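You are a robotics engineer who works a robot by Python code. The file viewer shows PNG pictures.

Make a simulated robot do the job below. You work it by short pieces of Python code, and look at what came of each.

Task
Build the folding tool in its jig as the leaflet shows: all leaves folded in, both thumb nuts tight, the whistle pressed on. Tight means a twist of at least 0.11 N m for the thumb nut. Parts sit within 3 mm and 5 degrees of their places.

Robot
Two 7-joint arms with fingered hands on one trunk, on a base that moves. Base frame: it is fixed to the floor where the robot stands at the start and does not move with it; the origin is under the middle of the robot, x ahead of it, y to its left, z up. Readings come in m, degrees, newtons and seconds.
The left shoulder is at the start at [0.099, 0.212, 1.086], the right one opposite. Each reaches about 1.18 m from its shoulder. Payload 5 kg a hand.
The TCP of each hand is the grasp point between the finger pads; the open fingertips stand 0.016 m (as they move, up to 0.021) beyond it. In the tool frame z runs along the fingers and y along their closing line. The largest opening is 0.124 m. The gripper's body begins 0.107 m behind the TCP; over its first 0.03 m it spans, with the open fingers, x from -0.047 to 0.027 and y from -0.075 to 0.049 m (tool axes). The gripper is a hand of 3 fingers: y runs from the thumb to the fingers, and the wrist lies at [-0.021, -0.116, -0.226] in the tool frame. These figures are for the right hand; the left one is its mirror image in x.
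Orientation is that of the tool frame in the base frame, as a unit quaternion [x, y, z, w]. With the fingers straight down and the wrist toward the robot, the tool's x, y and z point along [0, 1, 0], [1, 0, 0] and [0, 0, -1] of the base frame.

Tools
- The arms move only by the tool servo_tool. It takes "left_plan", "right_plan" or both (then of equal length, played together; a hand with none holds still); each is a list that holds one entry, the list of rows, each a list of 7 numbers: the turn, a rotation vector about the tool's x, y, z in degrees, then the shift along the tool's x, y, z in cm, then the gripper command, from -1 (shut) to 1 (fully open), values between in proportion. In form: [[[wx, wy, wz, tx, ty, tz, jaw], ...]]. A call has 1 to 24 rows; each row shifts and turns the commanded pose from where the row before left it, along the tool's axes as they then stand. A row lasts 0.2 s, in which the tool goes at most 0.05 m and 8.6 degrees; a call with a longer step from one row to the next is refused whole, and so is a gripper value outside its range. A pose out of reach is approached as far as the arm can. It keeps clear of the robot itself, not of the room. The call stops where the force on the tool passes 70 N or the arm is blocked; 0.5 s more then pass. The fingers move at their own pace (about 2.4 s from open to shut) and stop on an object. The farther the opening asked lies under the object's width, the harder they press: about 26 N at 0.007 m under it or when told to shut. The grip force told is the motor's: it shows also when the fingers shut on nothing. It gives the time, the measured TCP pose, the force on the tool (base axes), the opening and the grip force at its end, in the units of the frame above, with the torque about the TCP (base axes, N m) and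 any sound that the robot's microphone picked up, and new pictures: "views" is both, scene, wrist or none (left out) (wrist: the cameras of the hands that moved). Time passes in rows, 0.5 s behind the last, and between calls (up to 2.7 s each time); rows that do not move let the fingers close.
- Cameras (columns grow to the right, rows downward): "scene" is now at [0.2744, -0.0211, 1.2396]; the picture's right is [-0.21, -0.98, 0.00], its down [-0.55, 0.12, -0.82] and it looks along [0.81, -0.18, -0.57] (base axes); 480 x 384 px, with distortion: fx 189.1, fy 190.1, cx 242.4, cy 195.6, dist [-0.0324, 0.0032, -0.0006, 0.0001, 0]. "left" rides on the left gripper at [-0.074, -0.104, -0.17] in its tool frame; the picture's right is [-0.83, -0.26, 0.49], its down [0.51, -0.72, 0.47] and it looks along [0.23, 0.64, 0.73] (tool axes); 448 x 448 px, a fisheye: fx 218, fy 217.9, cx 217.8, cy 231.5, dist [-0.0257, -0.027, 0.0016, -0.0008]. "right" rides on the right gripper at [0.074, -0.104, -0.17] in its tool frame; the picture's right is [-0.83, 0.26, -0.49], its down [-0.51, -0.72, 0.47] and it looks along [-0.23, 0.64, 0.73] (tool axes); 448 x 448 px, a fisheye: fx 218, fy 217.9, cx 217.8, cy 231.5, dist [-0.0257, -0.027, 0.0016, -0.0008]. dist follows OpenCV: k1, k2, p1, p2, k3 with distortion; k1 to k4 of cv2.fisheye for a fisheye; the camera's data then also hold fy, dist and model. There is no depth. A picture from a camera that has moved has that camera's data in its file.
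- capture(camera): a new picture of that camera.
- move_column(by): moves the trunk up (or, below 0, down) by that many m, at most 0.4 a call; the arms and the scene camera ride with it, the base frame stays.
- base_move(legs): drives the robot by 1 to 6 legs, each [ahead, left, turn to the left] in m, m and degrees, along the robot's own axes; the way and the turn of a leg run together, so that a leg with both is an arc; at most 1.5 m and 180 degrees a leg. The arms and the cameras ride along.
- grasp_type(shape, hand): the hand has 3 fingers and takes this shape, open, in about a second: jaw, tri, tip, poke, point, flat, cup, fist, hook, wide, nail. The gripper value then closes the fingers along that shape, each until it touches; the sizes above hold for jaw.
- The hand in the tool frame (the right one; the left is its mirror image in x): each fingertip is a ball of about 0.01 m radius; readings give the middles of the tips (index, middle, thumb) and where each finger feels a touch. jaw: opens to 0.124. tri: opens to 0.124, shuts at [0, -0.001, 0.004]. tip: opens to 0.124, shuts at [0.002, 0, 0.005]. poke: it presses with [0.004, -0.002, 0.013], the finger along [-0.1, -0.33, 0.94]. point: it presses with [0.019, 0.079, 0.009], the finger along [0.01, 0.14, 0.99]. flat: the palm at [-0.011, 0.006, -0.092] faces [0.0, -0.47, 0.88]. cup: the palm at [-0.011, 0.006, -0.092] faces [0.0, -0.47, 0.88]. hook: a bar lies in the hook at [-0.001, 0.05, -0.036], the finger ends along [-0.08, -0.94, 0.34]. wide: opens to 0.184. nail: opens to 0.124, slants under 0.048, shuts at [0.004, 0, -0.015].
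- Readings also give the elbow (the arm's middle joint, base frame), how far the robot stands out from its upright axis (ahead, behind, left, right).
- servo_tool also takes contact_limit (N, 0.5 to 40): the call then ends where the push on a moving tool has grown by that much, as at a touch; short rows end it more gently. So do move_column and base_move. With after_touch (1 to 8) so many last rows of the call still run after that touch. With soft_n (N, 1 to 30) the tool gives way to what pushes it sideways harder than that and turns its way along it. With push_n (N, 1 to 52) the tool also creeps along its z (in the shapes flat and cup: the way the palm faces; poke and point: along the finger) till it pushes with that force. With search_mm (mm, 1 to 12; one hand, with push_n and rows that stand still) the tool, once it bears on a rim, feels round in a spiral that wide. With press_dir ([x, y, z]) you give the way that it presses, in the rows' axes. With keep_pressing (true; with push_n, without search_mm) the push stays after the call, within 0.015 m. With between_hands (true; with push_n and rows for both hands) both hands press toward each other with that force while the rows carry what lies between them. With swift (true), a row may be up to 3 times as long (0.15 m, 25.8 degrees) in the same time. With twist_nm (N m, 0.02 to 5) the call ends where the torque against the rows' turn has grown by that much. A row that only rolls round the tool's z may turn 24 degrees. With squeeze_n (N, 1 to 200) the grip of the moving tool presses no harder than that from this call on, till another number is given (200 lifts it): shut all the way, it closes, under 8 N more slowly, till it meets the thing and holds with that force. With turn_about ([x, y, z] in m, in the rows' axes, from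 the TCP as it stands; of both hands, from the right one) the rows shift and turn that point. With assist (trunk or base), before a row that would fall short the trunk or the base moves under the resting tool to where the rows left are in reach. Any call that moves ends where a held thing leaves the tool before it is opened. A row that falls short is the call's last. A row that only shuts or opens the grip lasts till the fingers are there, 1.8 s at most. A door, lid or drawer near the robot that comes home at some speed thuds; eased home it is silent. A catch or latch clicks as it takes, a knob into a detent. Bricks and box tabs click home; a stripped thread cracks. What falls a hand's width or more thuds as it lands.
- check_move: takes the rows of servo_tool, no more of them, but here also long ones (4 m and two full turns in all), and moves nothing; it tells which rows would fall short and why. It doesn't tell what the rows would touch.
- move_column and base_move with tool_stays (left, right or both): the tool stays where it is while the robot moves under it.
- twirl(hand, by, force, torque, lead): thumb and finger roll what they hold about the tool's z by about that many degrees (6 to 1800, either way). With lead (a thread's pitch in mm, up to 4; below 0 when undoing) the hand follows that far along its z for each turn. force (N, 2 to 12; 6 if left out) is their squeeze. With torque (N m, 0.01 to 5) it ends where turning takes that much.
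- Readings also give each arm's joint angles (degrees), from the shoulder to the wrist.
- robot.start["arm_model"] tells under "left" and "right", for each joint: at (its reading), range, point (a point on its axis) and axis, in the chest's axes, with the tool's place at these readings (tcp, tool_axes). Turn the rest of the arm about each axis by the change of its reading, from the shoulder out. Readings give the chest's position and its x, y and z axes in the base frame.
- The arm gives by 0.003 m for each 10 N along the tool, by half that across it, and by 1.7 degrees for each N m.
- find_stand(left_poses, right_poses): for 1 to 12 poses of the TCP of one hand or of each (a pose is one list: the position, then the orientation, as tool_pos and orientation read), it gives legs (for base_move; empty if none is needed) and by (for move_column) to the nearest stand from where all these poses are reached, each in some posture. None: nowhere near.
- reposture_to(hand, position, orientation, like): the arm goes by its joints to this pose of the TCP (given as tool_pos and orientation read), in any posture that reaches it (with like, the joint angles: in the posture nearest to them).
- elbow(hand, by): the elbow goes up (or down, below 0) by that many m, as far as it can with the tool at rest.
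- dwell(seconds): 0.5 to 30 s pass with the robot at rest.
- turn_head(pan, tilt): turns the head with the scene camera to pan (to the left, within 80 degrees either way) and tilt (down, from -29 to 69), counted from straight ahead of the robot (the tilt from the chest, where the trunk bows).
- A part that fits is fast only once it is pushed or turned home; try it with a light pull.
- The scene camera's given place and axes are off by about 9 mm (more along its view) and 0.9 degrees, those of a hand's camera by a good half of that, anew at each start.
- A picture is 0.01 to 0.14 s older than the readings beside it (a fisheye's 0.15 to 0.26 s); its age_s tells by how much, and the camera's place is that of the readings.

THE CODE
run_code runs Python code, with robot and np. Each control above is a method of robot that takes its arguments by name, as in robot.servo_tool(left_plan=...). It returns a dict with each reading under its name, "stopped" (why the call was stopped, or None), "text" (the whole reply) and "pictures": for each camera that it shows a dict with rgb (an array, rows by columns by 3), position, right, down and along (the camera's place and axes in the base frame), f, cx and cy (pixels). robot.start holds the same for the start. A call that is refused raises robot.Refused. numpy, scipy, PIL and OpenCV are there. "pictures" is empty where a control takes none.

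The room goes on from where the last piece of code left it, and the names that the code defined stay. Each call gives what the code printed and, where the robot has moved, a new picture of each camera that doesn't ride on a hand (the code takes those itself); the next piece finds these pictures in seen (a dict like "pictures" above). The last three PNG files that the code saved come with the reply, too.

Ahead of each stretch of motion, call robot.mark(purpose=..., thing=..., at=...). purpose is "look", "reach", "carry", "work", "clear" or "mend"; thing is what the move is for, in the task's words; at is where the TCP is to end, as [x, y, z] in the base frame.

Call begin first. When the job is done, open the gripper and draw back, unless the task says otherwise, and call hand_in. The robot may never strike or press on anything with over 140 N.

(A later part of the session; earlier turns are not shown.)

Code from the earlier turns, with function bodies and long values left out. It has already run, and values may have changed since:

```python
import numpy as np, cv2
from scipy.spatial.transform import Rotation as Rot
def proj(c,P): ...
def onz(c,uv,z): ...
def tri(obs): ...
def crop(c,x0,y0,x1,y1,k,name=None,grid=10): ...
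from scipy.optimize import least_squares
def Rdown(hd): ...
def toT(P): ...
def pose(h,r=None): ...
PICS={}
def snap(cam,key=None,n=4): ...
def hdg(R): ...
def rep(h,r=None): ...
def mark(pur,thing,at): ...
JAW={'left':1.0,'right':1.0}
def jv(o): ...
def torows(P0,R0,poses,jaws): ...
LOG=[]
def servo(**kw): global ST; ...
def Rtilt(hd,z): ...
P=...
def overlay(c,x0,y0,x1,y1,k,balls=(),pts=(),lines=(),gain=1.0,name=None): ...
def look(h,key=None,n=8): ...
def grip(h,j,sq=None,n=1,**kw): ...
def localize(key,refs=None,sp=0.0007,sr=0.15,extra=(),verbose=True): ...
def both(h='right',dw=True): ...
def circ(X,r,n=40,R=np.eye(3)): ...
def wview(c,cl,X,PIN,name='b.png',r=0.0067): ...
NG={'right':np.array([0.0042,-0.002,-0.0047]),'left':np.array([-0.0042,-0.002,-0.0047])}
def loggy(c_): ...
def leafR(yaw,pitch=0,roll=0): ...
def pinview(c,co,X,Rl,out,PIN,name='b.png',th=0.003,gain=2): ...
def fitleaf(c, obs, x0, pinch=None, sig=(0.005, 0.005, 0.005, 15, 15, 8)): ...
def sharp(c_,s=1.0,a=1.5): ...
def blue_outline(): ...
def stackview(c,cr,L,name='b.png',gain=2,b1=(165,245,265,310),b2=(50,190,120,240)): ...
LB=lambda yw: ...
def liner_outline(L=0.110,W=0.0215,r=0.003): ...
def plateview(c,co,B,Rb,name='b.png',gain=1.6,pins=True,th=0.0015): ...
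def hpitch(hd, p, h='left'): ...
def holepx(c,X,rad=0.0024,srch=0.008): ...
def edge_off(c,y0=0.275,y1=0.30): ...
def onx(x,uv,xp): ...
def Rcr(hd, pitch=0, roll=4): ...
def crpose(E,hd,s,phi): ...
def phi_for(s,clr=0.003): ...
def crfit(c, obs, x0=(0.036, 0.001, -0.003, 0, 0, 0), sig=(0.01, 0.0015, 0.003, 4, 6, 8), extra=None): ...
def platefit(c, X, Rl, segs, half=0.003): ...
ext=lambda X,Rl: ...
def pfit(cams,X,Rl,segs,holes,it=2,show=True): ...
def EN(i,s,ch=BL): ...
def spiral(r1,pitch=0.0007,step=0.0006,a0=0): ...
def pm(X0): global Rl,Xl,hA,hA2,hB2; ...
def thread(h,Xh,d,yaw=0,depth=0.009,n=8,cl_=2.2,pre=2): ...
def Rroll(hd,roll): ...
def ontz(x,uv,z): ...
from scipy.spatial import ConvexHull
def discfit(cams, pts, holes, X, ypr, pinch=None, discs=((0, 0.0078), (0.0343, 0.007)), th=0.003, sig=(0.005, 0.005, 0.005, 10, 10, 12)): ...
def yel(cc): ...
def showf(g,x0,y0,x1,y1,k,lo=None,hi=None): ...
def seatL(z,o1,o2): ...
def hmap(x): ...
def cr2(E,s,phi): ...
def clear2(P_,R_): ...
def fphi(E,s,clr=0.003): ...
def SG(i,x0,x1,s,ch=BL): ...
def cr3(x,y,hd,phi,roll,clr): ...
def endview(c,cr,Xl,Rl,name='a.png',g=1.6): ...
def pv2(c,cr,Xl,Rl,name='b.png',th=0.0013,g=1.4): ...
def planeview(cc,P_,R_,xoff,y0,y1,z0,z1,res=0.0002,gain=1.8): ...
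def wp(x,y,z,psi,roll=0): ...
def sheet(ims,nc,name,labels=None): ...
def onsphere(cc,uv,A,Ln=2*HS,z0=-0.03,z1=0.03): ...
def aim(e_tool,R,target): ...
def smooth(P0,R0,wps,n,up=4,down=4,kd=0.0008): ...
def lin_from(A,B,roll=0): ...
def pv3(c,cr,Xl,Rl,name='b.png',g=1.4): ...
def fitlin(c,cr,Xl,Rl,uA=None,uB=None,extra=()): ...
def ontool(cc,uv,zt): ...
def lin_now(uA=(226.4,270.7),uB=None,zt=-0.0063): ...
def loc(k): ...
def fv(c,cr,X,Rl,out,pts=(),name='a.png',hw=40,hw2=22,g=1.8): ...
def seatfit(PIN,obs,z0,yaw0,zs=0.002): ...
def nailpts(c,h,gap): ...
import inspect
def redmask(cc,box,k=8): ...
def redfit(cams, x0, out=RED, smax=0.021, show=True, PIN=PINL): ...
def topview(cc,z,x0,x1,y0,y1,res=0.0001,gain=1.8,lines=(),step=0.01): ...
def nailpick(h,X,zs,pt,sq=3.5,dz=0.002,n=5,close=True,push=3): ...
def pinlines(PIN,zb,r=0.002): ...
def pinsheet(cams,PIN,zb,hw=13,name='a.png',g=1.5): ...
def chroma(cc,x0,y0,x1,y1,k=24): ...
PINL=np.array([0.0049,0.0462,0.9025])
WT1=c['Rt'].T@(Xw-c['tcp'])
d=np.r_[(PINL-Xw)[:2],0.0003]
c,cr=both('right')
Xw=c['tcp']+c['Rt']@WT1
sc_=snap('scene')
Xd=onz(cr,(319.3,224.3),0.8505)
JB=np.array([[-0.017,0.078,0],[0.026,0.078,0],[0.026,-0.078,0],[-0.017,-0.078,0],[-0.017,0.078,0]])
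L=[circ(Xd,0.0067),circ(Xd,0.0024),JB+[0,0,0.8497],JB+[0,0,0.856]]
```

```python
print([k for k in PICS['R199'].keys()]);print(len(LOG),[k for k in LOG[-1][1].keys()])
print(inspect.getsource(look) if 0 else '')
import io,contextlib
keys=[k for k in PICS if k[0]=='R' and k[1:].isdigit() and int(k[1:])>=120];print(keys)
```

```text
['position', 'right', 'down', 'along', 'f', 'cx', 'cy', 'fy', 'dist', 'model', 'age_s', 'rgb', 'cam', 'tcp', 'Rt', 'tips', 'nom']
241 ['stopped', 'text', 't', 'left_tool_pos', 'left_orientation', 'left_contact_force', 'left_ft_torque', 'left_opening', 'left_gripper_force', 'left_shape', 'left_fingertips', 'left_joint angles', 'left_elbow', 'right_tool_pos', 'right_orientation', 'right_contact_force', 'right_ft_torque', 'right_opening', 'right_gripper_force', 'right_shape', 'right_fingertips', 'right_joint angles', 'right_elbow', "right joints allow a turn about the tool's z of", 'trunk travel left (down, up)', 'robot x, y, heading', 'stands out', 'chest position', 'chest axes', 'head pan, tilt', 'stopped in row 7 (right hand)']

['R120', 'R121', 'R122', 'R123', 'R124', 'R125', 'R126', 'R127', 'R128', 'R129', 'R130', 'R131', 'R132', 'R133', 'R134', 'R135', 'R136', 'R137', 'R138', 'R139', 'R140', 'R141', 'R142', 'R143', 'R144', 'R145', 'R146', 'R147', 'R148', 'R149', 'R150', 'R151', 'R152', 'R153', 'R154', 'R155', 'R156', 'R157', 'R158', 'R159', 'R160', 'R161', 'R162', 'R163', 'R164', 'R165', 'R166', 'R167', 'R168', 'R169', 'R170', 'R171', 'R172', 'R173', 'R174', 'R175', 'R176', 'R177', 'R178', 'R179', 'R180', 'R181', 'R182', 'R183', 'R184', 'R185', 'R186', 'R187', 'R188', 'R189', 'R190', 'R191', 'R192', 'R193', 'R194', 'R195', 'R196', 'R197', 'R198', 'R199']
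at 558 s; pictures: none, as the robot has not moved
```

```python
VT={}
allk=[k for k in PICS if k[0] in 'LR' and k[1:].isdigit()]
for k in allk:
    try:
        with contextlib.redirect_stdout(io.StringIO()): cc=localize(k)
        VT[k]=(cc['tcp'].copy(),cc['Rt'].copy(),PICS[k]['tcp'].copy())
    except Exception as e: pass
print(len(VT))
# pair each picture index with the last log entry before it
idx=sorted({int(k[1:]) for k in VT if ('L'+k[1:]) in VT and ('R'+k[1:]) in VT})
LP=[np.r_[toT(r_['left_tool_pos']),toT(r_['right_tool_pos'])] for kw,r_ in LOG];LP=np.array(LP)
Dm=np.array([[np.linalg.norm(np.r_[VT['L%d'%i][2],VT['R%d'%i][2]]-lp) for lp in LP] for i in idx]);Dm=np.minimum(Dm,0.02)
acc=np.zeros_like(Dm);bk=np.zeros(Dm.shape,int);acc[0]=Dm[0]
for a in range(1,len(idx)):
    for b in range(len(LP)):
        cand=acc[a-1,:b+1].copy();cand[b]+=0.002;bk[a,b]=np.argmin(cand);acc[a,b]=cand.min()+Dm[a,b]
mt=[int(np.argmin(acc[-1]))]
for a in range(len(idx)-1,0,-1): mt.append(bk[a,mt[-1]])
mt=mt[::-1];DATA=[]
for a in range(1,len(idx)):
    if mt[a]-mt[a-1]!=1: continue
    kw,r_=LOG[mt[a]]
    for h in('left','right'):
        if h+'_plan' in kw and 'push_n' not in kw and not r_['stopped']:
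            k0,k1=h[0].upper()+str(idx[a-1]),h[0].upper()+str(idx[a]);P_,R_=VT[k0][0].copy(),VT[k0][1].copy()
            for row in kw[h+'_plan'][0]: P_=P_+R_@np.array(row[3:6])/100;R_=R_@Rot.from_rotvec(np.radians(row[:3])).as_matrix()
            cmd=P_-VT[k0][0];e=VT[k1][0]-P_;er=(VT[k1][2]-VT[k0][2])-cmd
            pk=LOG[mt[a]-1][0];prev='push' if 'push_n' in pk else ('stop' if LOG[mt[a]-1][1]['stopped'] else '')
            if np.linalg.norm(cmd)<0.03: print(k0,k1,'cmd',(cmd*1000).round(1),'vis err',(e*1000).round(1),'rep err',(er*1000).round(1),'cl' if 'contact_limit' in kw else '',prev,'n',len(kw[h+'_plan'][0]),'chest',(np.array(r_['chest position'])-LOG[mt[a]-1][1]['chest position']).round(4)*1000)
```

```text
0.5  0.6 -0.4] rep err [0.3 0.4 0. ] cl  n 4 chest [0.1 0.1 0. ]
R36 R37 cmd [  3.5  -0.2 -12.7] vis err [ 1.3 -1.2  1.5] rep err [ 1.3 -1.   1.3] cl  n 5 chest [ 0.8 -1.1 -0.9]
R39 R40 cmd [ 0.1 -1.2 -5.2] vis err [0.1 0.1 0.5] rep err [-0.7 -0.6  1.1]   n 3 chest [-0.1  0.1  0. ]
R40 R41 cmd [-0.  -0.  -6.5] vis err [0.1 0.3 1. ] rep err [2.1 0.1 0.8] cl  n 7 chest [0. 0. 0.]
R48 R49 cmd [-0.4  0.8 -9.6] vis err [-0.3  0.8  0.6] rep err [-1.5  1.1  2. ] cl  n 6 chest [-0.1  0.1 -0.1]
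R49 R50 cmd [0. 0. 0.] vis err [ 0.1 -0.2 -0. ] rep err [ 0.  -0.1  0. ]   n 1 chest [0.  0.1 0.1]
R51 R52 cmd [-3.  -1.7 -4.8] vis err [-0.1 -1.  -0.3] rep err [-0.   0.3  1. ]   n 4 chest [0.2 1.7 0.5]
R53 R54 cmd [-0.1  1.   0. ] vis err [ 0.   0.1 -0.1] rep err [-0.2 -0.6 -0.5]   n 2 chest [0.1 0.  0. ]
R54 R55 cmd [-0.1  0.  -9. ] vis err [ 0.5 -0.3  0.7] rep err [ 1.7 -1.6  0.8] cl  n 9 chest [0.1 0.  0. ]
R55 R56 cmd [ -0.2   0.1 -17.5] vis err [-0.3 -0.3 -0.3] rep err [-1.1  0.2 -1.2] cl  n 9 chest [-0.2  0.   0. ]
R56 R57 cmd [0. 0. 0.] vis err [ 0.1  0.1 -0.1] rep err [ 0.1  0.  -0.2]   n 1 chest [0.1 0.  0. ]
L59 L60 cmd [ 0.7  0.8 -1.3] vis err [ 0.4  0.9 -1.1] rep err [ 0.3  1.7 -1.6] cl stop n 3 chest [ 0.1 -0.2  0.1]
L61 L62 cmd [ -0.1  -5.9 -18.7] vis err [-0.7  2.3  0.5] rep err [-0.7 -1.3  0.2]   n 16 chest [ 0.2 -0.2  0.1]
L62 L63 cmd [  0.8  -2.  -16. ] vis err [ 2.2  0.2 -0.7] rep err [ 2.7  2.2 -0.4] cl  n 5 chest [ 0.   0.2 -0.4]
L70 L71 cmd [ 1.7 -1.  -1.3] vis err [ 0.3 -0.9  0.8] rep err [-1.1 -1.2  2.1]   n 3 chest [0.  0.3 0. ]
L71 L72 cmd [-0.8  0.4  0.9] vis err [ 0.1  0.5 -0.2] rep err [ 0.2  0.7 -0.4]   n 5 chest [ 0.1 -0.2  0. ]
L72 L73 cmd [ 1.3  0.2 -0.7] vis err [-0.9  0.9 -0.9] rep err [-0.3  0.6 -1. ]   n 4 chest [0.  0.2 0. ]
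L73 L74 cmd [ 2.1 -0.8  0.2] vis err [-0.7 -1.   0.2] rep err [-1.2 -0.6  0.3]   n 2 chest [0. 0. 0.]
L74 L75 cmd [ 0.4  0.7 -0.9] vis err [0.7 0.6 1. ] rep err [ 1.  -1.1  1.7]   n 2 chest [-0.1 -0.1  0. ]
L75 L76 cmd [-0.4 -0.3 -7. ] vis err [-0.3 -0.2 -0.2] rep err [-1.2  2.5 -0.2] cl  n 8 chest [0.  0.  0.2]
L76 L77 cmd [ -1.4   0.1 -19. ] vis err [ 0.6  0.1 -0. ] rep err [ 1.7 -0.7 -0.6] cl  n 10 chest [ 0.   0.  -0.1]
L77 L78 cmd [0. 0. 0.] vis err [-0.   0.   0.1] rep err [-0.1 -0.   0.1]   n 1 chest [0. 0. 0.]
L79 L80 cmd [ 3.8 -0.  -0. ] vis err [ 0.  -0.1 -0. ] rep err [ 0.2  0.1 -0.5]   n 4 chest [0. 0. 0.]
L80 L81 cmd [-7.   0.   0.5] vis err [ 0.2  0.2 -0.6] rep err [ 0.7 -0.  -0.7]   n 3 chest [0. 0. 0.]
L89 L90 cmd [-4.3  0.9 -3.9] vis err [-1.6  1.  -1.1] rep err [ 0.9 -1.5  0.4]  stop n 6 chest [ 0.  -0.1  0. ]
L91 L92 cmd [-0.  0.  8.] vis err [0.4 0.4 0. ] rep err [0.  0.8 1. ]   n 5 chest [0. 0. 0.]
L97 L98 cmd [-3.8  5.7  0. ] vis err [-0.5 -1.5 -0.1] rep err [-0.8 -1.5  0.7]   n 4 chest [ 0.  -0.1  0. ]
L99 L100 cmd [ -0.3   5.  -28.8] vis err [ 1.1 -1.   1.3] rep err [-1.  -0.   1.1] cl  n 8 chest [0.  0.1 0. ]
L100 L101 cmd [ 0.   0.  -1.2] vis err [ 0.   0.7 -0.6] rep err [ 0.5 -0.4  0.2]   n 1 chest [-0.1  0.   0. ]
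L101 L102 cmd [0. 0. 0.] vis err [0. 0. 0.] rep err [0. 0. 0.]   n 1 chest [0.1 0.  0. ]
L102 L103 cmd [ 0.  -7.3 -3. ] vis err [-0.1  1.1  1.6] rep err [-0.4  2.1  0.3]   n 6 chest [0.1 0.9 0.3]
L107 L108 cmd [  0.2  -0.2 -13. ] vis err [ 0.3  1.1 -0.9] rep err [-0.7  1.2 -1. ] cl  n 10 chest [ 0.  -0.1  0. ]
L108 L109 cmd [-0.7 -1.3  8.8] vis err [-0.4 -0.7 -0.6] rep err [ 0.  -0.7 -0.4]   n 16 chest [0. 0. 0.]
L109 L110 cmd [-0.   0.2 -0.4] vis err [1.  0.5 0.5] rep err [ 0.6  0.4 -0.3]   n 4 chest [ 0.  -0.1  0. ]
L110 L111 cmd [-0.  -0.2 -2.4] vis err [-1.1  0.5 -0. ] rep err [-1.1  0.3  0.3]   n 11 chest [ 0.   0.1 -0.1]
L111 L112 cmd [ 1.4  0.  -9. ] vis err [ 0.6 -0.1 -0.7] rep err [ 1.1 -0.1  0.2] cl  n 9 chest [0. 0. 0.]
L112 L113 cmd [ 0. -0.  2.] vis err [ 0.   0.  -0.1] rep err [ 0.8  1.3 -1.2]   n 2 chest [0. 0. 0.]
R120 R121 cmd [-1.9  0.3 -9. ] vis err [-0.6 -0.4  0.6] rep err [-0.6  0.4 -0.1] cl  n 10 chest [0.5 0.6 2.2]
R121 R122 cmd [ 0.3 -0.  -6. ] vis err [-0.4 -0.   0.8] rep err [-0.8 -0.1  1.9] cl  n 5 chest [0. 0. 0.]
R122 R123 cmd [-0.   0.  -9.5] vis err [ 0.5 -0.4 -0.4] rep err [-0.5  1.  -1.1] cl  n 8 chest [-0.2  0.   0. ]
R123 R124 cmd [0. 0. 0.] vis err [ 0.1  0.1 -0.3] rep err [ 0.   0.  -0.2]   n 1 chest [0.2 0.  0. ]
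L125 L126 cmd [ -2.2   0.9 -11.8] vis err [ 0.3 -0.8 -0.2] rep err [-0.1 -0.5  1. ] cl  n 5 chest [-0.1  0.1  0. ]
L128 L129 cmd [-1.  -0.  -0.8] vis err [ 1.1  1.2 -4.5] rep err [ 0.8 -0.5  0.9]   n 2 chest [-0.1 -0.2  0. ]
L131 L132 cmd [  0.2  -0.8 -10.5] vis err [ 0.9  0.2 -1.5] rep err [ 1.2 -1.6 -1.6] cl  n 10 chest [ 0.  -0.1 -0.1]
L134 L135 cmd [ 0. -0.  1.] vis err [-0.  -0.7 -0.6] rep err [-0.1 -0.7 -0.7]  push n 2 chest [ 0.1 -0.1 -0.1]
L135 L136 cmd [ -1.  -13.9  13.6] vis err [-0.4  0.1  0.3] rep err [0.6 0.3 2.2]   n 6 chest [0.  0.1 0. ]
L136 L137 cmd [ -0.    0.  -18.8] vis err [0.9 0.4 0.9] rep err [ 1.   0.2 -0.1] cl  n 12 chest [-0.1 -0.1  0. ]
L138 L139 cmd [ -3.    0.1 -13.4] vis err [-1.   1.   1.1] rep err [-1.5  2.   0. ] cl  n 6 chest [0. 0. 0.]
L141 L142 cmd [-3.5  0.  -0. ] vis err [ 0.7 -0.3  0.2] rep err [-1.3 -0.1 -0.4]   n 6 chest [0. 0. 0.]
L146 L147 cmd [-17.1   0.3  20.6] vis err [-0.8  0.1  0.5] rep err [ 0.6 -0.3  1.6]  stop n 5 chest [ 0.4 -0.4 -0.1]
L148 L149 cmd [-0.8  0.   2.1] vis err [0.2 0.  0.6] rep err [0.6 0.6 0.3]   n 3 chest [-0.2  0.2  0. ]
L151 L152 cmd [  1.5   1.4 -27.6] vis err [-0.   0.2  0.5] rep err [-0.7  0.9  2.4] cl  n 13 chest [ 0.1  0.3 -0.2]
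L152 L153 cmd [0. 0. 0.] vis err [ 0.1 -0.   0.9] rep err [ 0.4 -1.7  0.4]   n 1 chest [-0.1  0.1  0. ]
L153 L154 cmd [-0.1 -0.  13. ] vis err [ 0.4  0.2 -1.2] rep err [ 0.5  0.4 -1.2]   n 6 chest [ 0.1 -0.1  0. ]
L156 L157 cmd [-0.1 -1.4 -7.7] vis err [-0.3 -0.8  0.5] rep err [-1.  -0.8  0.9] cl  n 5 chest [-0.1  0.2  0. ]
L158 L159 cmd [11.8 -3.7 -0.2] vis err [-0.7 -1.2  1. ] rep err [-1. -1.  2.] cl stop n 9 chest [-0.4 -0.1  0. ]
L159 L160 cmd [ 0.3  1.2 -1.6] vis err [-0.7 -0.4 -0.6] rep err [ 0.   0.4 -1.5]   n 3 chest [ 0.  -0.1  0. ]
L162 L163 cmd [-2.1  2.1 -7.5] vis err [ 0.  -0.3  1. ] rep err [0.8 0.9 0.9] cl  n 9 chest [0.1 0.  0. ]
L163 L164 cmd [ 0.   0.2 -8. ] vis err [-0.1 -0.4 -0.2] rep err [-0.8 -1.   0.1] cl  n 8 chest [0.  0.1 0. ]
L167 L168 cmd [-0.5  2.7 -3. ] vis err [0.3 0.5 1.3] rep err [ 0.3 -2.7  0.9] cl stop n 4 chest [0. 0. 0.]
L168 L169 cmd [0. 0. 0.] vis err [ 0.1 -0.  -0. ] rep err [0. 0. 0.]   n 1 chest [0. 0. 0.]
L169 L170 cmd [-0. -0.  2.] vis err [ 0.5  0.1 -0.6] rep err [-0.6  1.7 -0.2]   n 6 chest [0. 0. 0.]
L173 L174 cmd [ 6.1 -4.   6.8] vis err [ 0.9 -1.3 -2.3] rep err [-3.   0.8  0.5]   n 18 chest [ 0.2  0.  -0.6]
L176 L177 cmd [-1.1  1.  -9. ] vis err [-0.3  0.2 -0.8] rep err [-0.7 -0.7 -2.7] cl  n 10 chest [0.3 0.8 1.3]
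L177 L178 cmd [ 0.2 -0.2 -9.2] vis err [-0.9  1.  -0. ] rep err [-1.   2.3  0.4] cl  n 7 chest [0. 0. 0.]
L178 L179 cmd [ 1.7 -0.4 -0.9] vis err [ 0.3 -0.8 -0.2] rep err [ 0.7 -1.8 -0.7] cl  n 3 chest [0.  0.1 0. ]
L179 L180 cmd [0. 0. 0.] vis err [ 0.   0.2 -0.1] rep err [ 0.1  0.  -0.1]   n 1 chest [ 0.  -0.1  0. ]
R181 R182 cmd [ 0.2  1.8 -6.2] vis err [-0.5  0.5 -1.2] rep err [-0.3  1.4  0.5] cl  n 4 chest [ 0.1  0.1 -0.1]
R182 R183 cmd [ 0.  -0.3 -3. ] vis err [-0.2  0.1  0.2] rep err [-0.3 -0.1 -0.7] cl  n 3 chest [0.  0.  0.1]
R183 R184 cmd [0. 0. 0.] vis err [0.  0.2 0.2] rep err [ 0.  -0.1  0. ]   n 1 chest [ 0.1 -0.1 -0.1]
R185 R186 cmd [  0.8   0.1 -11.5] vis err [-0.   0.4  0.3] rep err [-0.4 -0.  -0.6] cl  n 11 chest [0.  0.1 0. ]
R186 R187 cmd [-0.7 -2.3  6.2] vis err [ 0.5  0.  -0.3] rep err [ 1.4  0.7 -0.4] cl  n 6 chest [ 0.  -0.1  0.4]
R189 R190 cmd [ 3.4  0.  -5.7] vis err [0.8 0.  0.1] rep err [ 1.1 -0.3  0.1] cl  n 4 chest [0. 0. 0.]
R192 R193 cmd [0.7 0.  0.7] vis err [-0.4 -0.4  0.9] rep err [-2.3 -0.5  0.1]  push n 7 chest [ 0.1 -0.1  0. ]
R193 R194 cmd [-2.6 -0.   0.7] vis err [ 0.1  0.2 -0.3] rep err [ 2.7 -0.6  0.2]   n 4 chest [0. 0. 0.]
at 558 s; pictures: none, as the robot has not moved
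```

```python
def washfit(cams,pts,X0,tilt0,prior=None,r=0.0067,th=0.0015,sig=(0.005,0.005,0.005,25,25)):
    t=np.linspace(0,2*np.pi,72,endpoint=False);ring=np.c_[r*np.cos(t),r*np.sin(t),0*t];M_=np.r_[ring+[0,0,th/2],ring-[0,0,th/2]]
    x0=np.r_[X0,tilt0];sig=np.array(sig,float)
    def Rof(x): return Rot.from_rotvec(np.radians([x[3],x[4],0])).as_matrix()
    def f(x):
        W_=x[:3]+M_@Rof(x).T;H=[ConvexHull(proj(cc,W_)).equations for cc in cams];o=[]
        for i,uv,sg,kind in pts:
            if kind=='e': o.append((H[i][:,:2]@np.array(uv)+H[i][:,2]).max()/sg)
            else: o+=list((proj(cams[i],x[:3])-uv)/sg)
        if prior: o+=list(prior(x,W_))
        return np.r_[o,(x-x0)/sig]
    r_=least_squares(f,x0,x_scale=sig);sd=np.sqrt(np.diag(np.linalg.inv(r_.jac.T@r_.jac)));k=np.array([1e3]*3+[1]*2)
    print('fit',(r_.x*k).round(1),'sd',(sd*k).round(1),'res',r_.fun[:-5].round(1));return r_.x[:3],Rof(r_.x)
pts=[(1,uv,0.3,'e') for uv in[(314.9,224.0),(316.2,222.1),(319,221.3),(321.8,222.2),(323.5,224.2),(316.3,226.3),(319,227.3),(322,226.5)]]+[(1,(319.3,224.2),0.3,'c')]+[(0,uv,0.5,'e') for uv in[(210,264.3),(213,265.6),(215.3,268.6)]]
Xd,Rd=washfit([c,cr],pts,[0.034,0.048,0.8535],[0,25],prior=lambda x,W_:[(W_[:,2].min()-0.8497)/0.0004])
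L=[circ(Xd+s*Rd[:,2]*0.00075,0.0067,R=Rd) for s in(1,-1)]
print(Rd[:,2],(Xd+circ(np.zeros(3),0.0067)@Rd.T).min(0))
sheet([overlay(cr,303,212,337,242,26,lines=L,gain=2.),overlay(c,190,252,224,282,26,lines=L,gain=2.)],2,'a.png')
```

```text
fit [ 35.4  47.8 853.1  -1.4  22.8] sd [0.3 0.5 0.5 3.7 3.4] res [ 0.5 -0.2  0.4 -0.1  0.9  0.   0.5 -0.3 -0.5  0.2  0.8  0.5 -0.5  0.4]
[0.3868 0.0236 0.9219] [0.0293 0.0411 0.8506]
at 558 s; pictures: a.png
```

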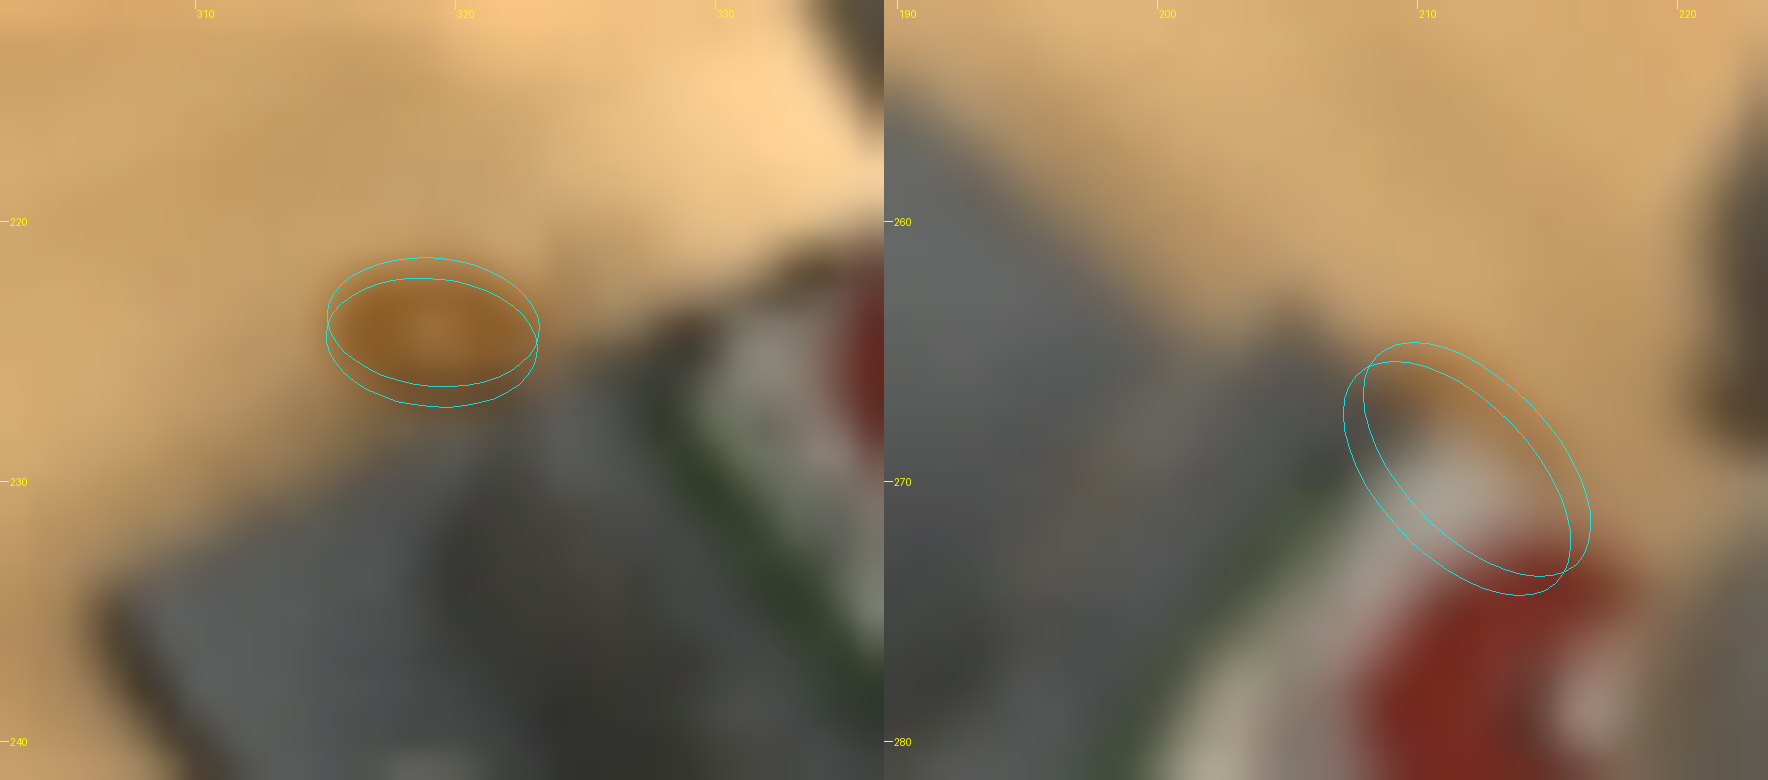

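```python
nrm=np.array([0.387,0,0.922]);Rg=Rtilt(88,-nrm);N0=Xd-nrm*0.00075;Gh=N0+nrm*0.014-Rg@NG['right']
P0,R0=pose('right')
ps=smooth(P0,R0,[(P0+[0.003,0,0.014],Rdown(20)),(np.array([0.042,0.046,0.915]),Rtilt(62,[-0.25,0,-0.97])),(Gh+nrm*0.014,Rtilt(85,-nrm)),(Gh,Rg)],16,up=3,down=4)
rows=torows(P0,R0,ps,[jv(0.0165)]*len(ps));print(np.abs(rows).max(0));print(robot.check_move(right_plan=[rows])['text'][:300])
for p_,R_ in ps: print((p_+R_@NG['right']).round(4),round(hdg(R_)))
```

```text
[2.4251 2.4274 9.7183 0.38   0.5876 0.906  0.7339]
every row is in reach
right fingertips at the last pose, as now bent (base frame): [[0.689, 0.058, 0.874], [0.714, 0.033, 0.907], [0.685, 0.04, 0.875]]
[0.0065 0.0461 0.9051] 16
[0.0072 0.046  0.9103] 18
[0.0095 0.0458 0.9165] 21
[0.0155 0.0454 0.9181] 29
[0.0219 0.0454 0.9192] 37
[0.0282 0.0455 0.92  ] 45
[0.0342 0.0458 0.9205] 54
[0.0391 0.0462 0.9206] 64
[0.042  0.0469 0.9142] 71
[0.0437 0.0476 0.9052] 76
[0.0449 0.048  0.8957] 79
[0.0456 0.0481 0.8858] 83
[0.0458 0.048  0.8773] 86
[0.0435 0.0479 0.8715] 87
[0.0414 0.0479 0.8672] 88
[0.0406 0.0478 0.8654] 88
at 558 s; pictures: scene
```

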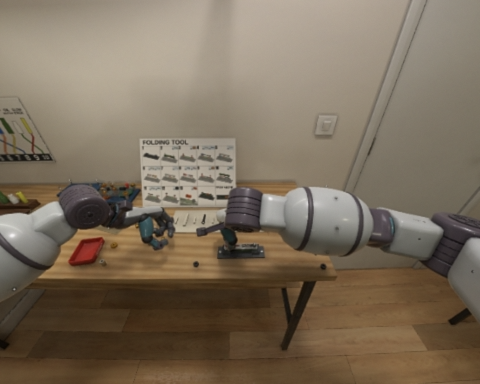

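```python
ps=smooth(P0,R0,[(P0+[0.003,0,0.014],Rdown(20)),(np.array([0.042,0.046,0.915]),Rtilt(62,[-0.25,0,-0.97])),(Gh+nrm*0.014,Rtilt(85,-nrm)),(Gh,Rg)],19,up=3,down=4,kd=0.001)
JAW['right']=jv(0.0165);rows=torows(P0,R0,ps,[JAW['right']]*len(ps));print(np.linalg.norm(np.array(rows)[:,:3],axis=1).max())
mark('mend','washer',Gh);r=servo(right_plan=[rows]);rep('right')
c,cr=both('right')
Np=c['tcp']+c['Rt']@NG['right'];print((Np-N0)@c['Rt']*1000)
u=proj(c,Xd).astype(int);v=proj(cr,Xd).astype(int)
sheet([overlay(c,u[0]-35,u[1]-30,u[0]+35,u[1]+30,13,lines=ll,pts=[Np],gain=2.) for ll in(L,[])]+[overlay(cr,v[0]-28,v[1]-28,v[0]+28,v[1]+20,16,lines=ll,pts=[Np],gain=2.) for ll in(L,[])],2,'a.png')
```

```text
7.864555267899054
right t 562.2 P [0.0416 0.0487 0.858 ] hd 87.9 z [-0.384  0.004 -0.923] F [ 0.3 -0.5  0.2] M [-0.002  0.032  0.02 ] open 0.0157 g 0.1 q [93.8, 25.9, -73.5, 80.1, 106.8, -74.5, -34.5] stop None
touch None tips [[0.0058, 0.0174, -0.0147], [0.0028, -0.0195, -0.017]] open 0.0157 meanF [-0.2 -0.5 -0.1]
R200 leaf pts 24 rms 0.1 {'jsR': [-0.0, -0.0], 'nutL': [0.0, -0.1]} d [-0.75  0.85  0.34] [ 0.   -0.04  0.03] tcp [0.0412 0.0488 0.8588]
L200 leaf pts 92 rms 0.09 {'jsL': [-0.2, -0.1], 'nutL': [0.1, -0.1]} d [0.68 0.01 0.08] [0.05 0.02 0.15] tcp [-0.0007  0.2331  0.9137]
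[  1.1073  -0.8889 -12.854 ]
at 563 s; pictures: scene, a.png
```

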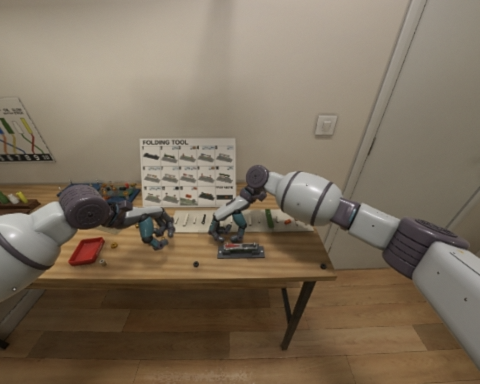

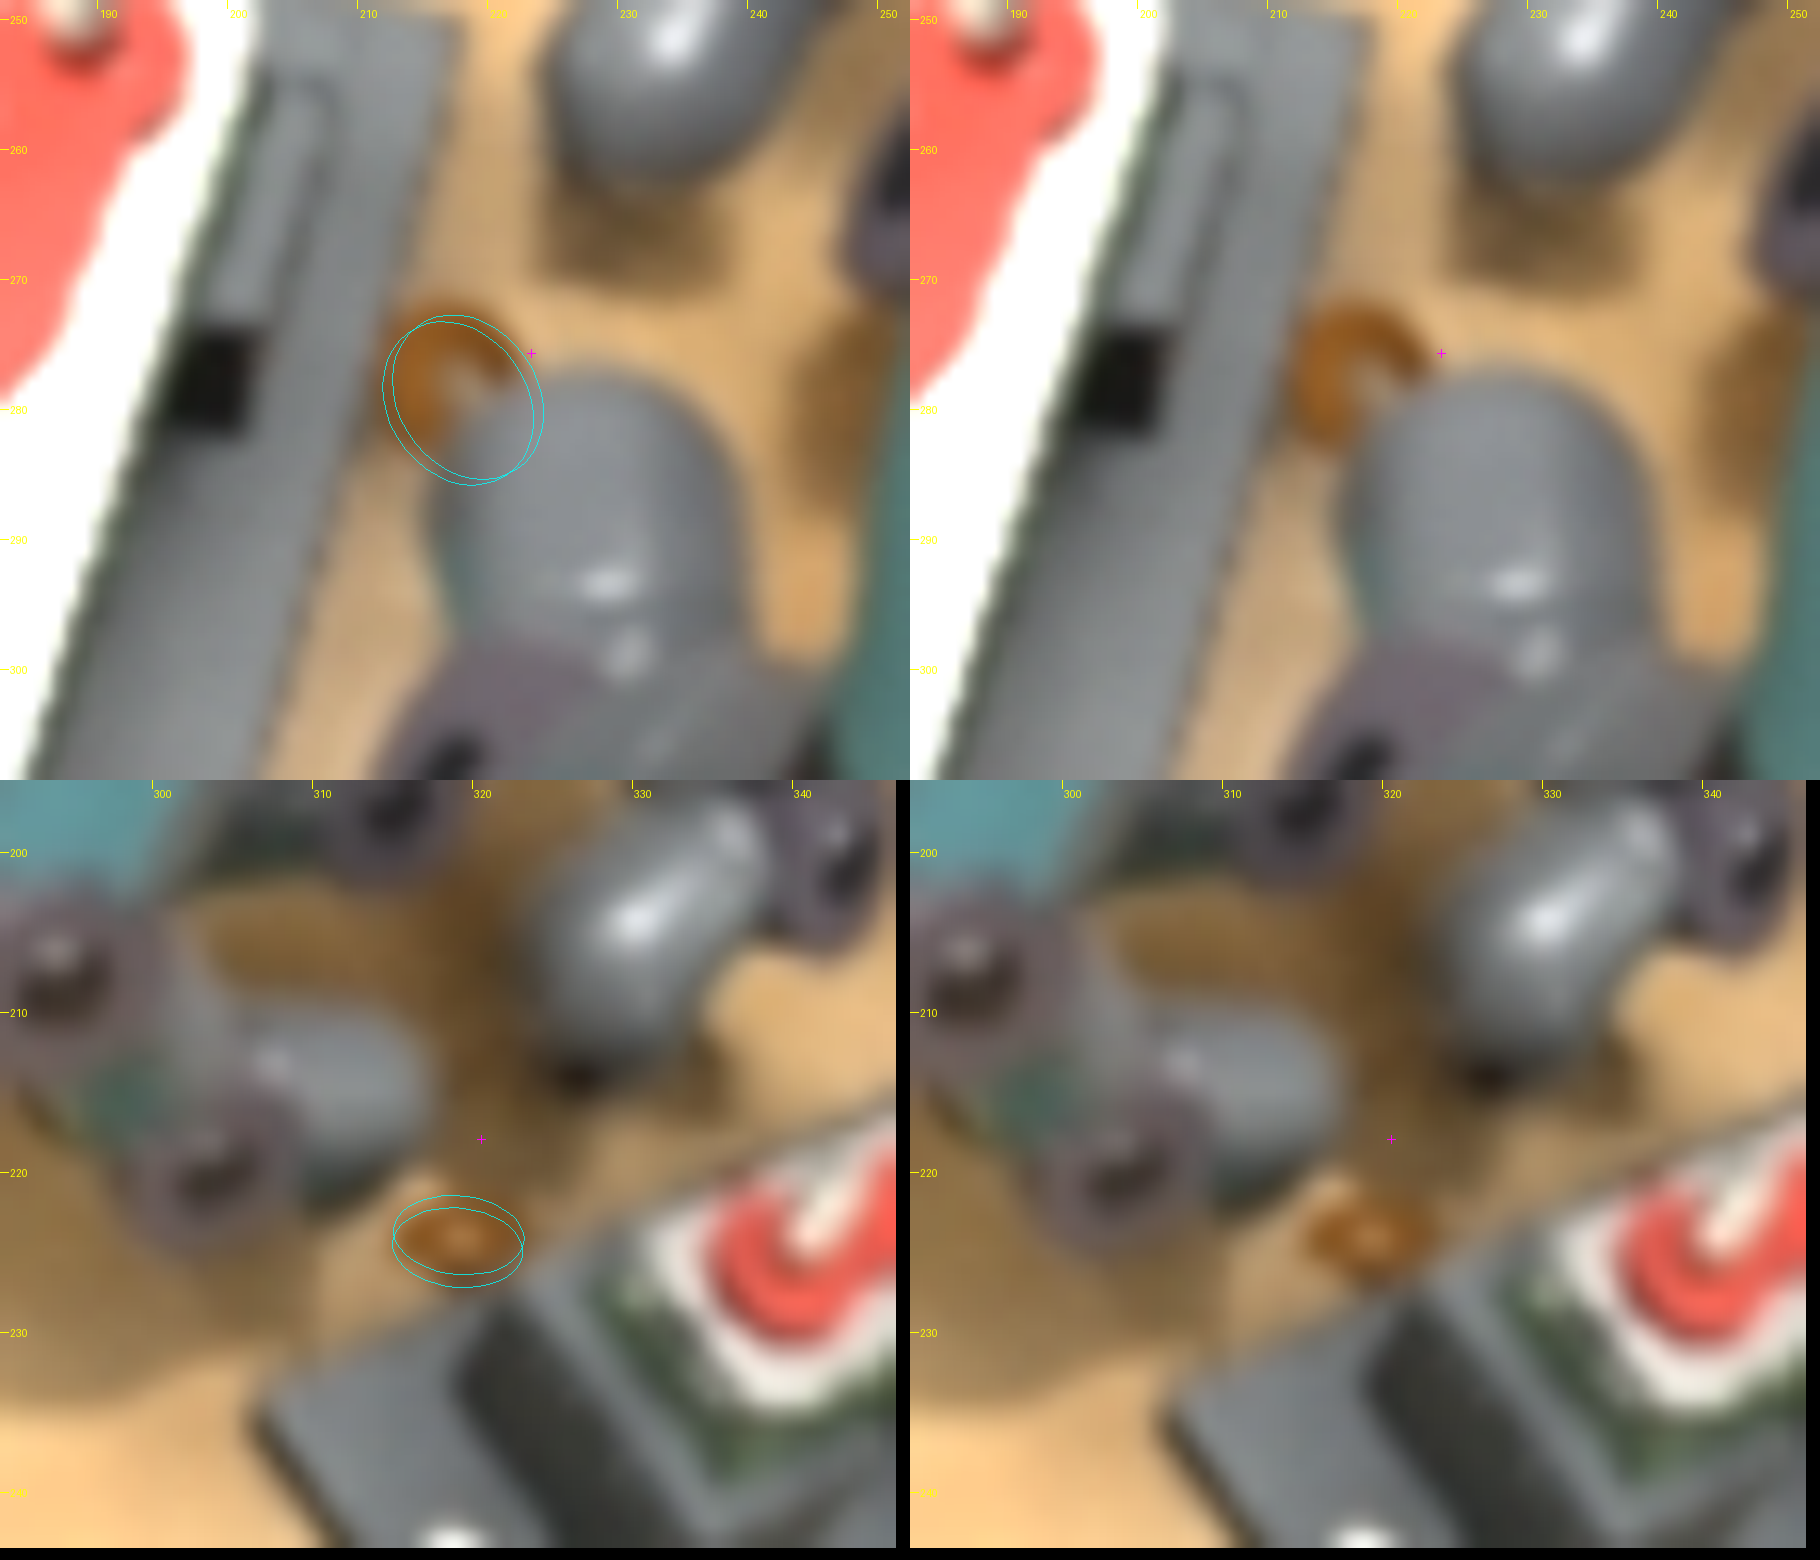

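```python
pts=[(1,uv,0.3,'e') for uv in[(315.1,224.0),(316.2,222.3),(319,221.4),(321.8,222.2),(323.4,224.2),(316.3,226.3),(319,227.3),(322,226.5)]]+[(1,(319.3,224.1),0.3,'c')]+[(0,uv,0.3,'e') for uv in[(212,277),(213.3,273.3),(216.8,271.5),(220.5,273),(222.6,276.5),(213.5,283)]]
Xd,Rd=washfit([c,cr],pts,Xd,[0,23],prior=lambda x,W_:[(W_[:,2].min()-0.8497)/0.0004]);L=[circ(Xd+s*Rd[:,2]*0.00075,0.0067,R=Rd) for s in(1,-1)]
N0=Xd-nrm*0.00075;dt=(N0-Np)@c['Rt'];print(dt*1000)
P0,R0=pose('right');dt[2]-=0.0018
ps=[(P0+R0@(dt*[min(1,2*k),min(1,2*k),k]),R0) for k in (0.15,0.4,0.65,0.87,1.0)]
mark('mend','washer',ps[-1][0]);r=servo(right_plan=[torows(P0,R0,ps,[JAW['right']]*5)],contact_limit=3);rep('right')
grip('right',JAW['right'],n=6,push_n=3)
c,cr=both('right',dw=False)
Np=c['tcp']+c['Rt']@NG['right'];print((Np-N0)@c['Rt']*1000)
u=proj(c,Xd).astype(int);v=proj(cr,Xd).astype(int)
sheet([overlay(c,u[0]-35,u[1]-30,u[0]+35,u[1]+30,13,lines=ll,pts=[Np],gain=2.) for ll in(L,[])]+[overlay(cr,v[0]-28,v[1]-28,v[0]+28,v[1]+20,16,lines=ll,pts=[Np],gain=2.) for ll in(L,[])],2,'a.png')
```

```text
fit [ 34.8  48.2 853.9  -1.7  28. ] sd [0.2 0.2 0.2 2.4 2.2] res [ 0.4  0.7  1.3  0.1 -0.1 -0.1  0.7 -0.2  0.1  1.  -0.6  0.3  1.2  0.6 -1.1  1.6  0.9]
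[-0.2535  1.2383 12.396 ]
right t 564.2 P [0.0375 0.0502 0.8495] hd 87.9 z [-0.384  0.004 -0.923] F [ 0.3 -0.4  0.3] M [-0.03   0.021 -0.02 ] open 0.0157 g 0.0 q [93.1, 25.9, -73.6, 80.3, 106.3, -74.0, -34.6] stop None
right t 565.6 P [0.0358 0.0494 0.8452] hd 87.9 z [-0.384  0.004 -0.923] F [ 1.1 -1.2  4.3] M [-0.047 -0.018 -0.01 ] open 0.0166 g 0.0 q [92.7, 26.0, -73.6, 80.5, 106.0, -73.7, -34.6] stop None
   tips [[0.0058, 0.0174, -0.0147], [-0.0121, -0.0049, -0.0573], [0.0028, -0.0195, -0.017]] ['right_touch: [-, -, [-0.0008, -0.0119, -0.0065]]']
touch [None, None, [-0.0008, -0.0119, -0.0065]] tips [[0.0058, 0.0174, -0.0147], [0.0028, -0.0195, -0.017]] open 0.0166 meanF [ 0.  -0.1  0.9]
R201 leaf pts 23 rms 0.12 {'jsR': [0.0, -0.1], 'nutL': [-0.0, -0.1]} d [-0.67  1.65  0.08] [ 0.   -0.03  0.04] tcp [0.0357 0.0501 0.845 ]
L201 leaf pts 92 rms 0.09 {'jsL': [-0.3, -0.2], 'nutL': [0.1, -0.0]} d [0.68 0.27 0.12] [0.05 0.02 0.16] tcp [-0.0008  0.2331  0.9139]
[0.0521 0.0082 2.4456]
at 566 s; pictures: scene, a.png
```

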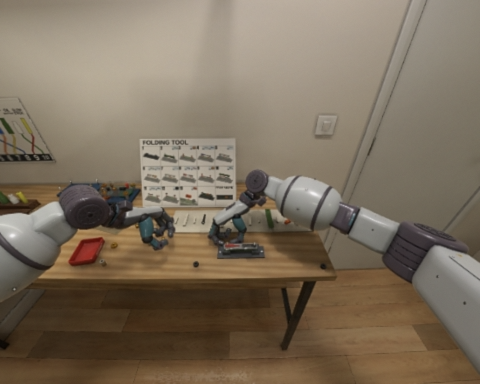

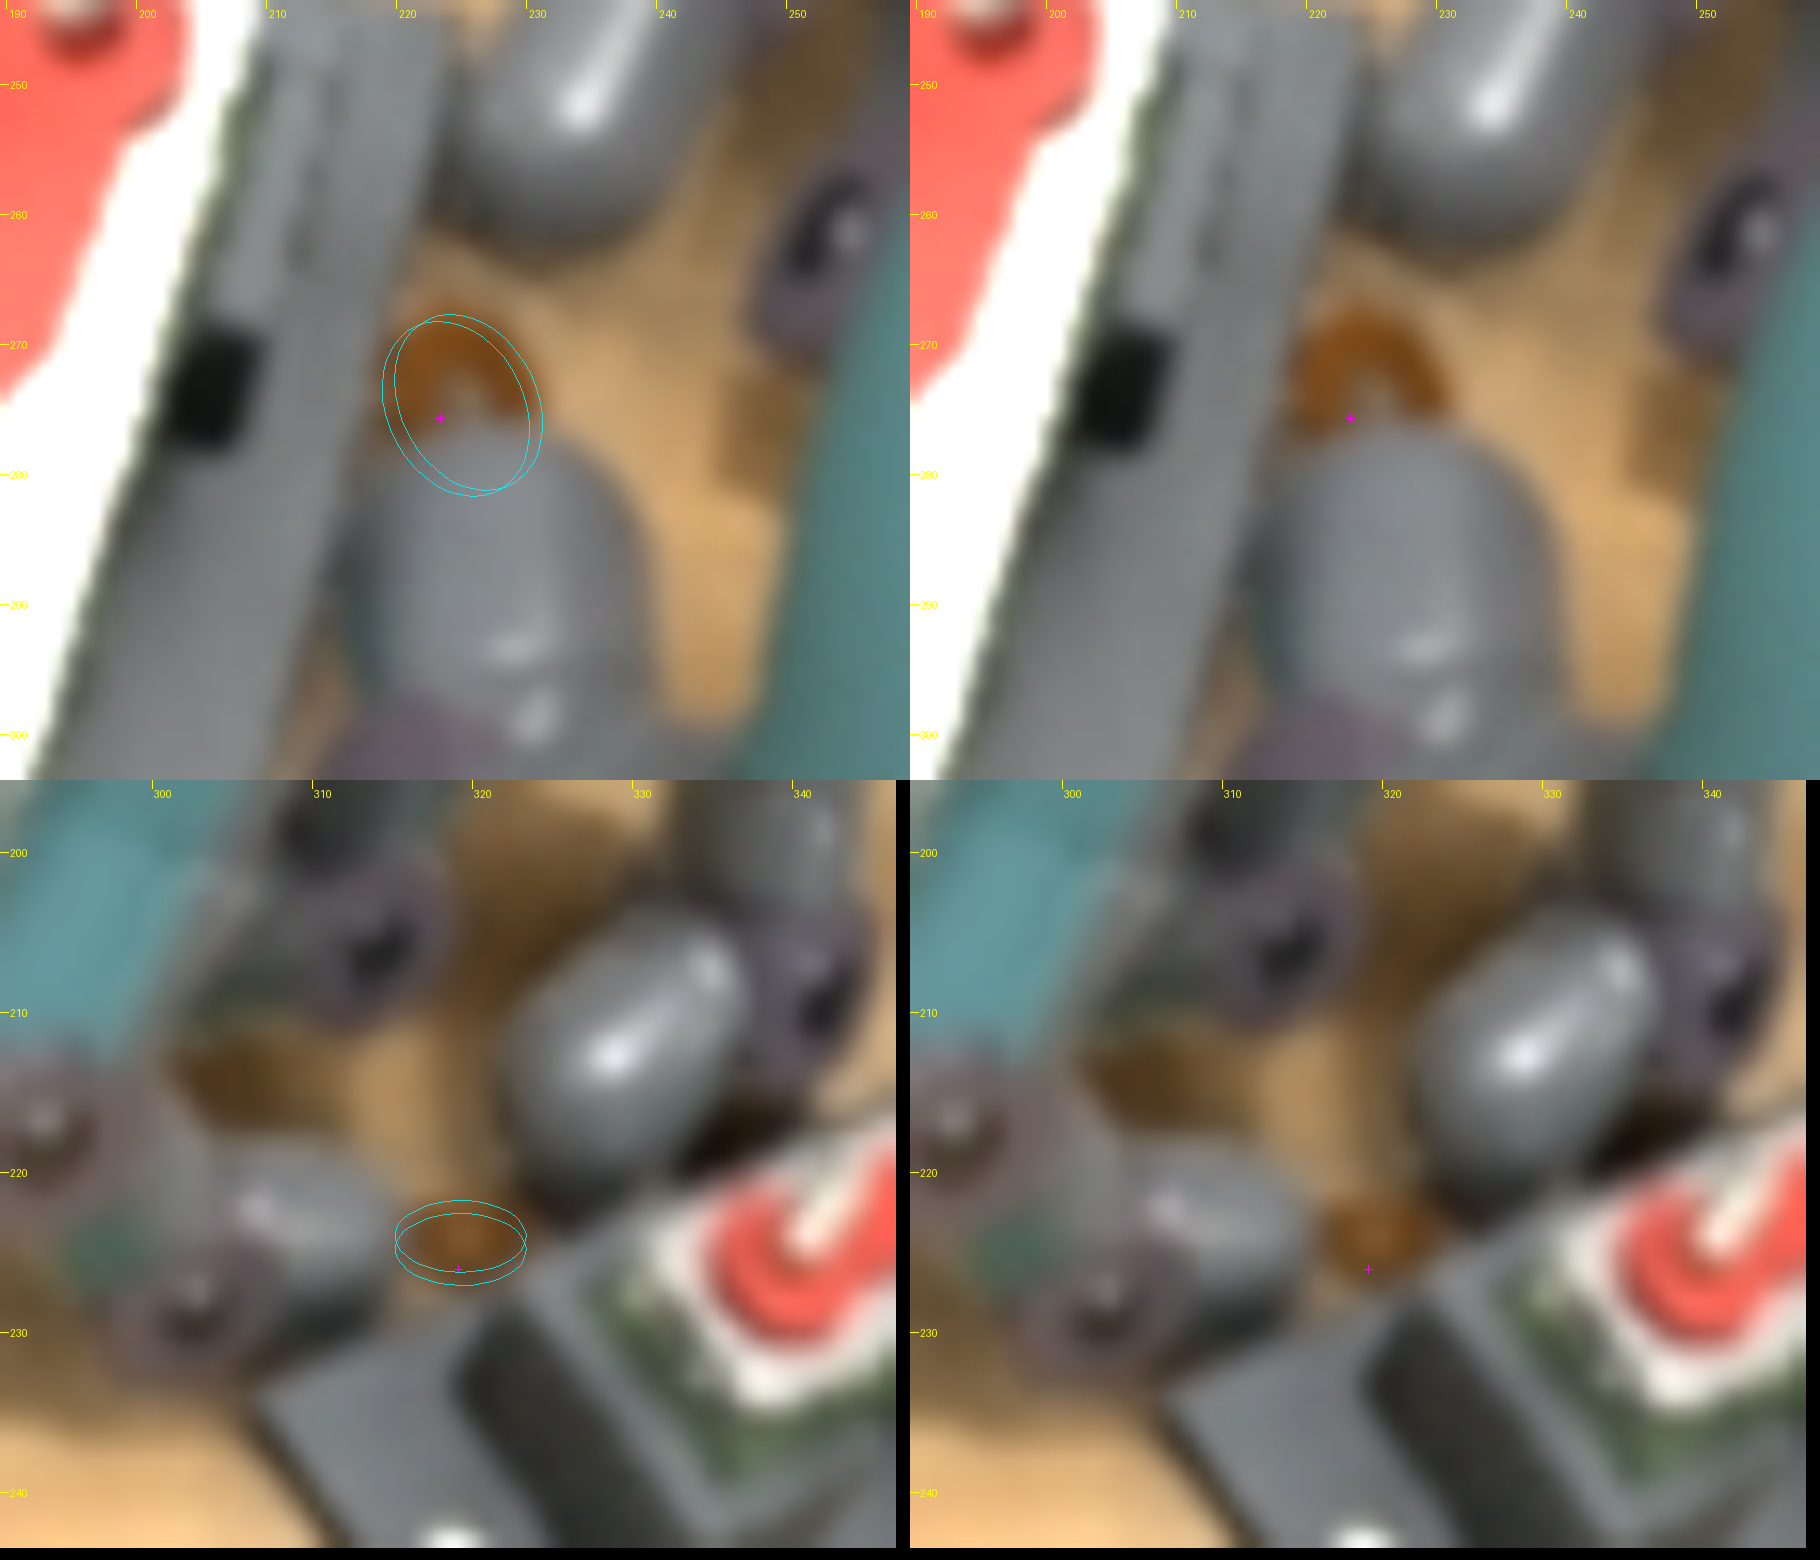

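```python
mark('mend','washer',pose('right')[0]);grip('right',-1,2.5)
c,cr=both('right')
u=proj(c,Xd).astype(int);v=proj(cr,Xd).astype(int)
sheet([overlay(c,u[0]-25,u[1]-20,u[0]+25,u[1]+20,18,lines=ll,gain=2.) for ll in(L,[])]+[overlay(cr,v[0]-20,v[1]-18,v[0]+20,v[1]+14,22,lines=ll,gain=2.) for ll in(L,[])],2,'a.png')
```

```text
right t 566.5 P [0.0369 0.0513 0.8448] hd 87.7 z [-0.383  0.007 -0.924] F [4.9 0.6 6.1] M [-0.005  0.041 -0.02 ] open 0.004 g 2.4 q [92.7, 25.9, -73.6, 80.4, 106.0, -73.7, -34.6] stop None
   tips [[0.0057, 0.0118, -0.0131], [-0.0121, -0.0049, -0.0573], [0.0022, -0.0134, -0.0162]] ['right_touch: [[0.0059, 0.006, -0.0045], -, [0.0008, -0.0057, -0.0056]]']
touch [[0.0052, 0.0083, -0.0056], None, [-0.0001, -0.007, -0.0062]] tips [[0.0066, 0.0117, -0.014], [0.0037, -0.0148, -0.0168]] open 0.0052 meanF [3.8 1.7 3.2]
R202 leaf pts 23 rms 0.12 {'jsR': [0.0, -0.0], 'nutL': [-0.1, -0.0]} d [ 0.11  0.24 -0.18] [-0.02 -0.05  0.01] tcp [0.0361 0.051  0.8448]
L202 leaf pts 92 rms 0.09 {'jsL': [-0.1, -0.3], 'nutL': [0.0, -0.1]} d [ 0.7   0.19 -0.  ] [0.05 0.06 0.15] tcp [-0.0007  0.2333  0.9136]
at 567 s; pictures: scene, a.png
```

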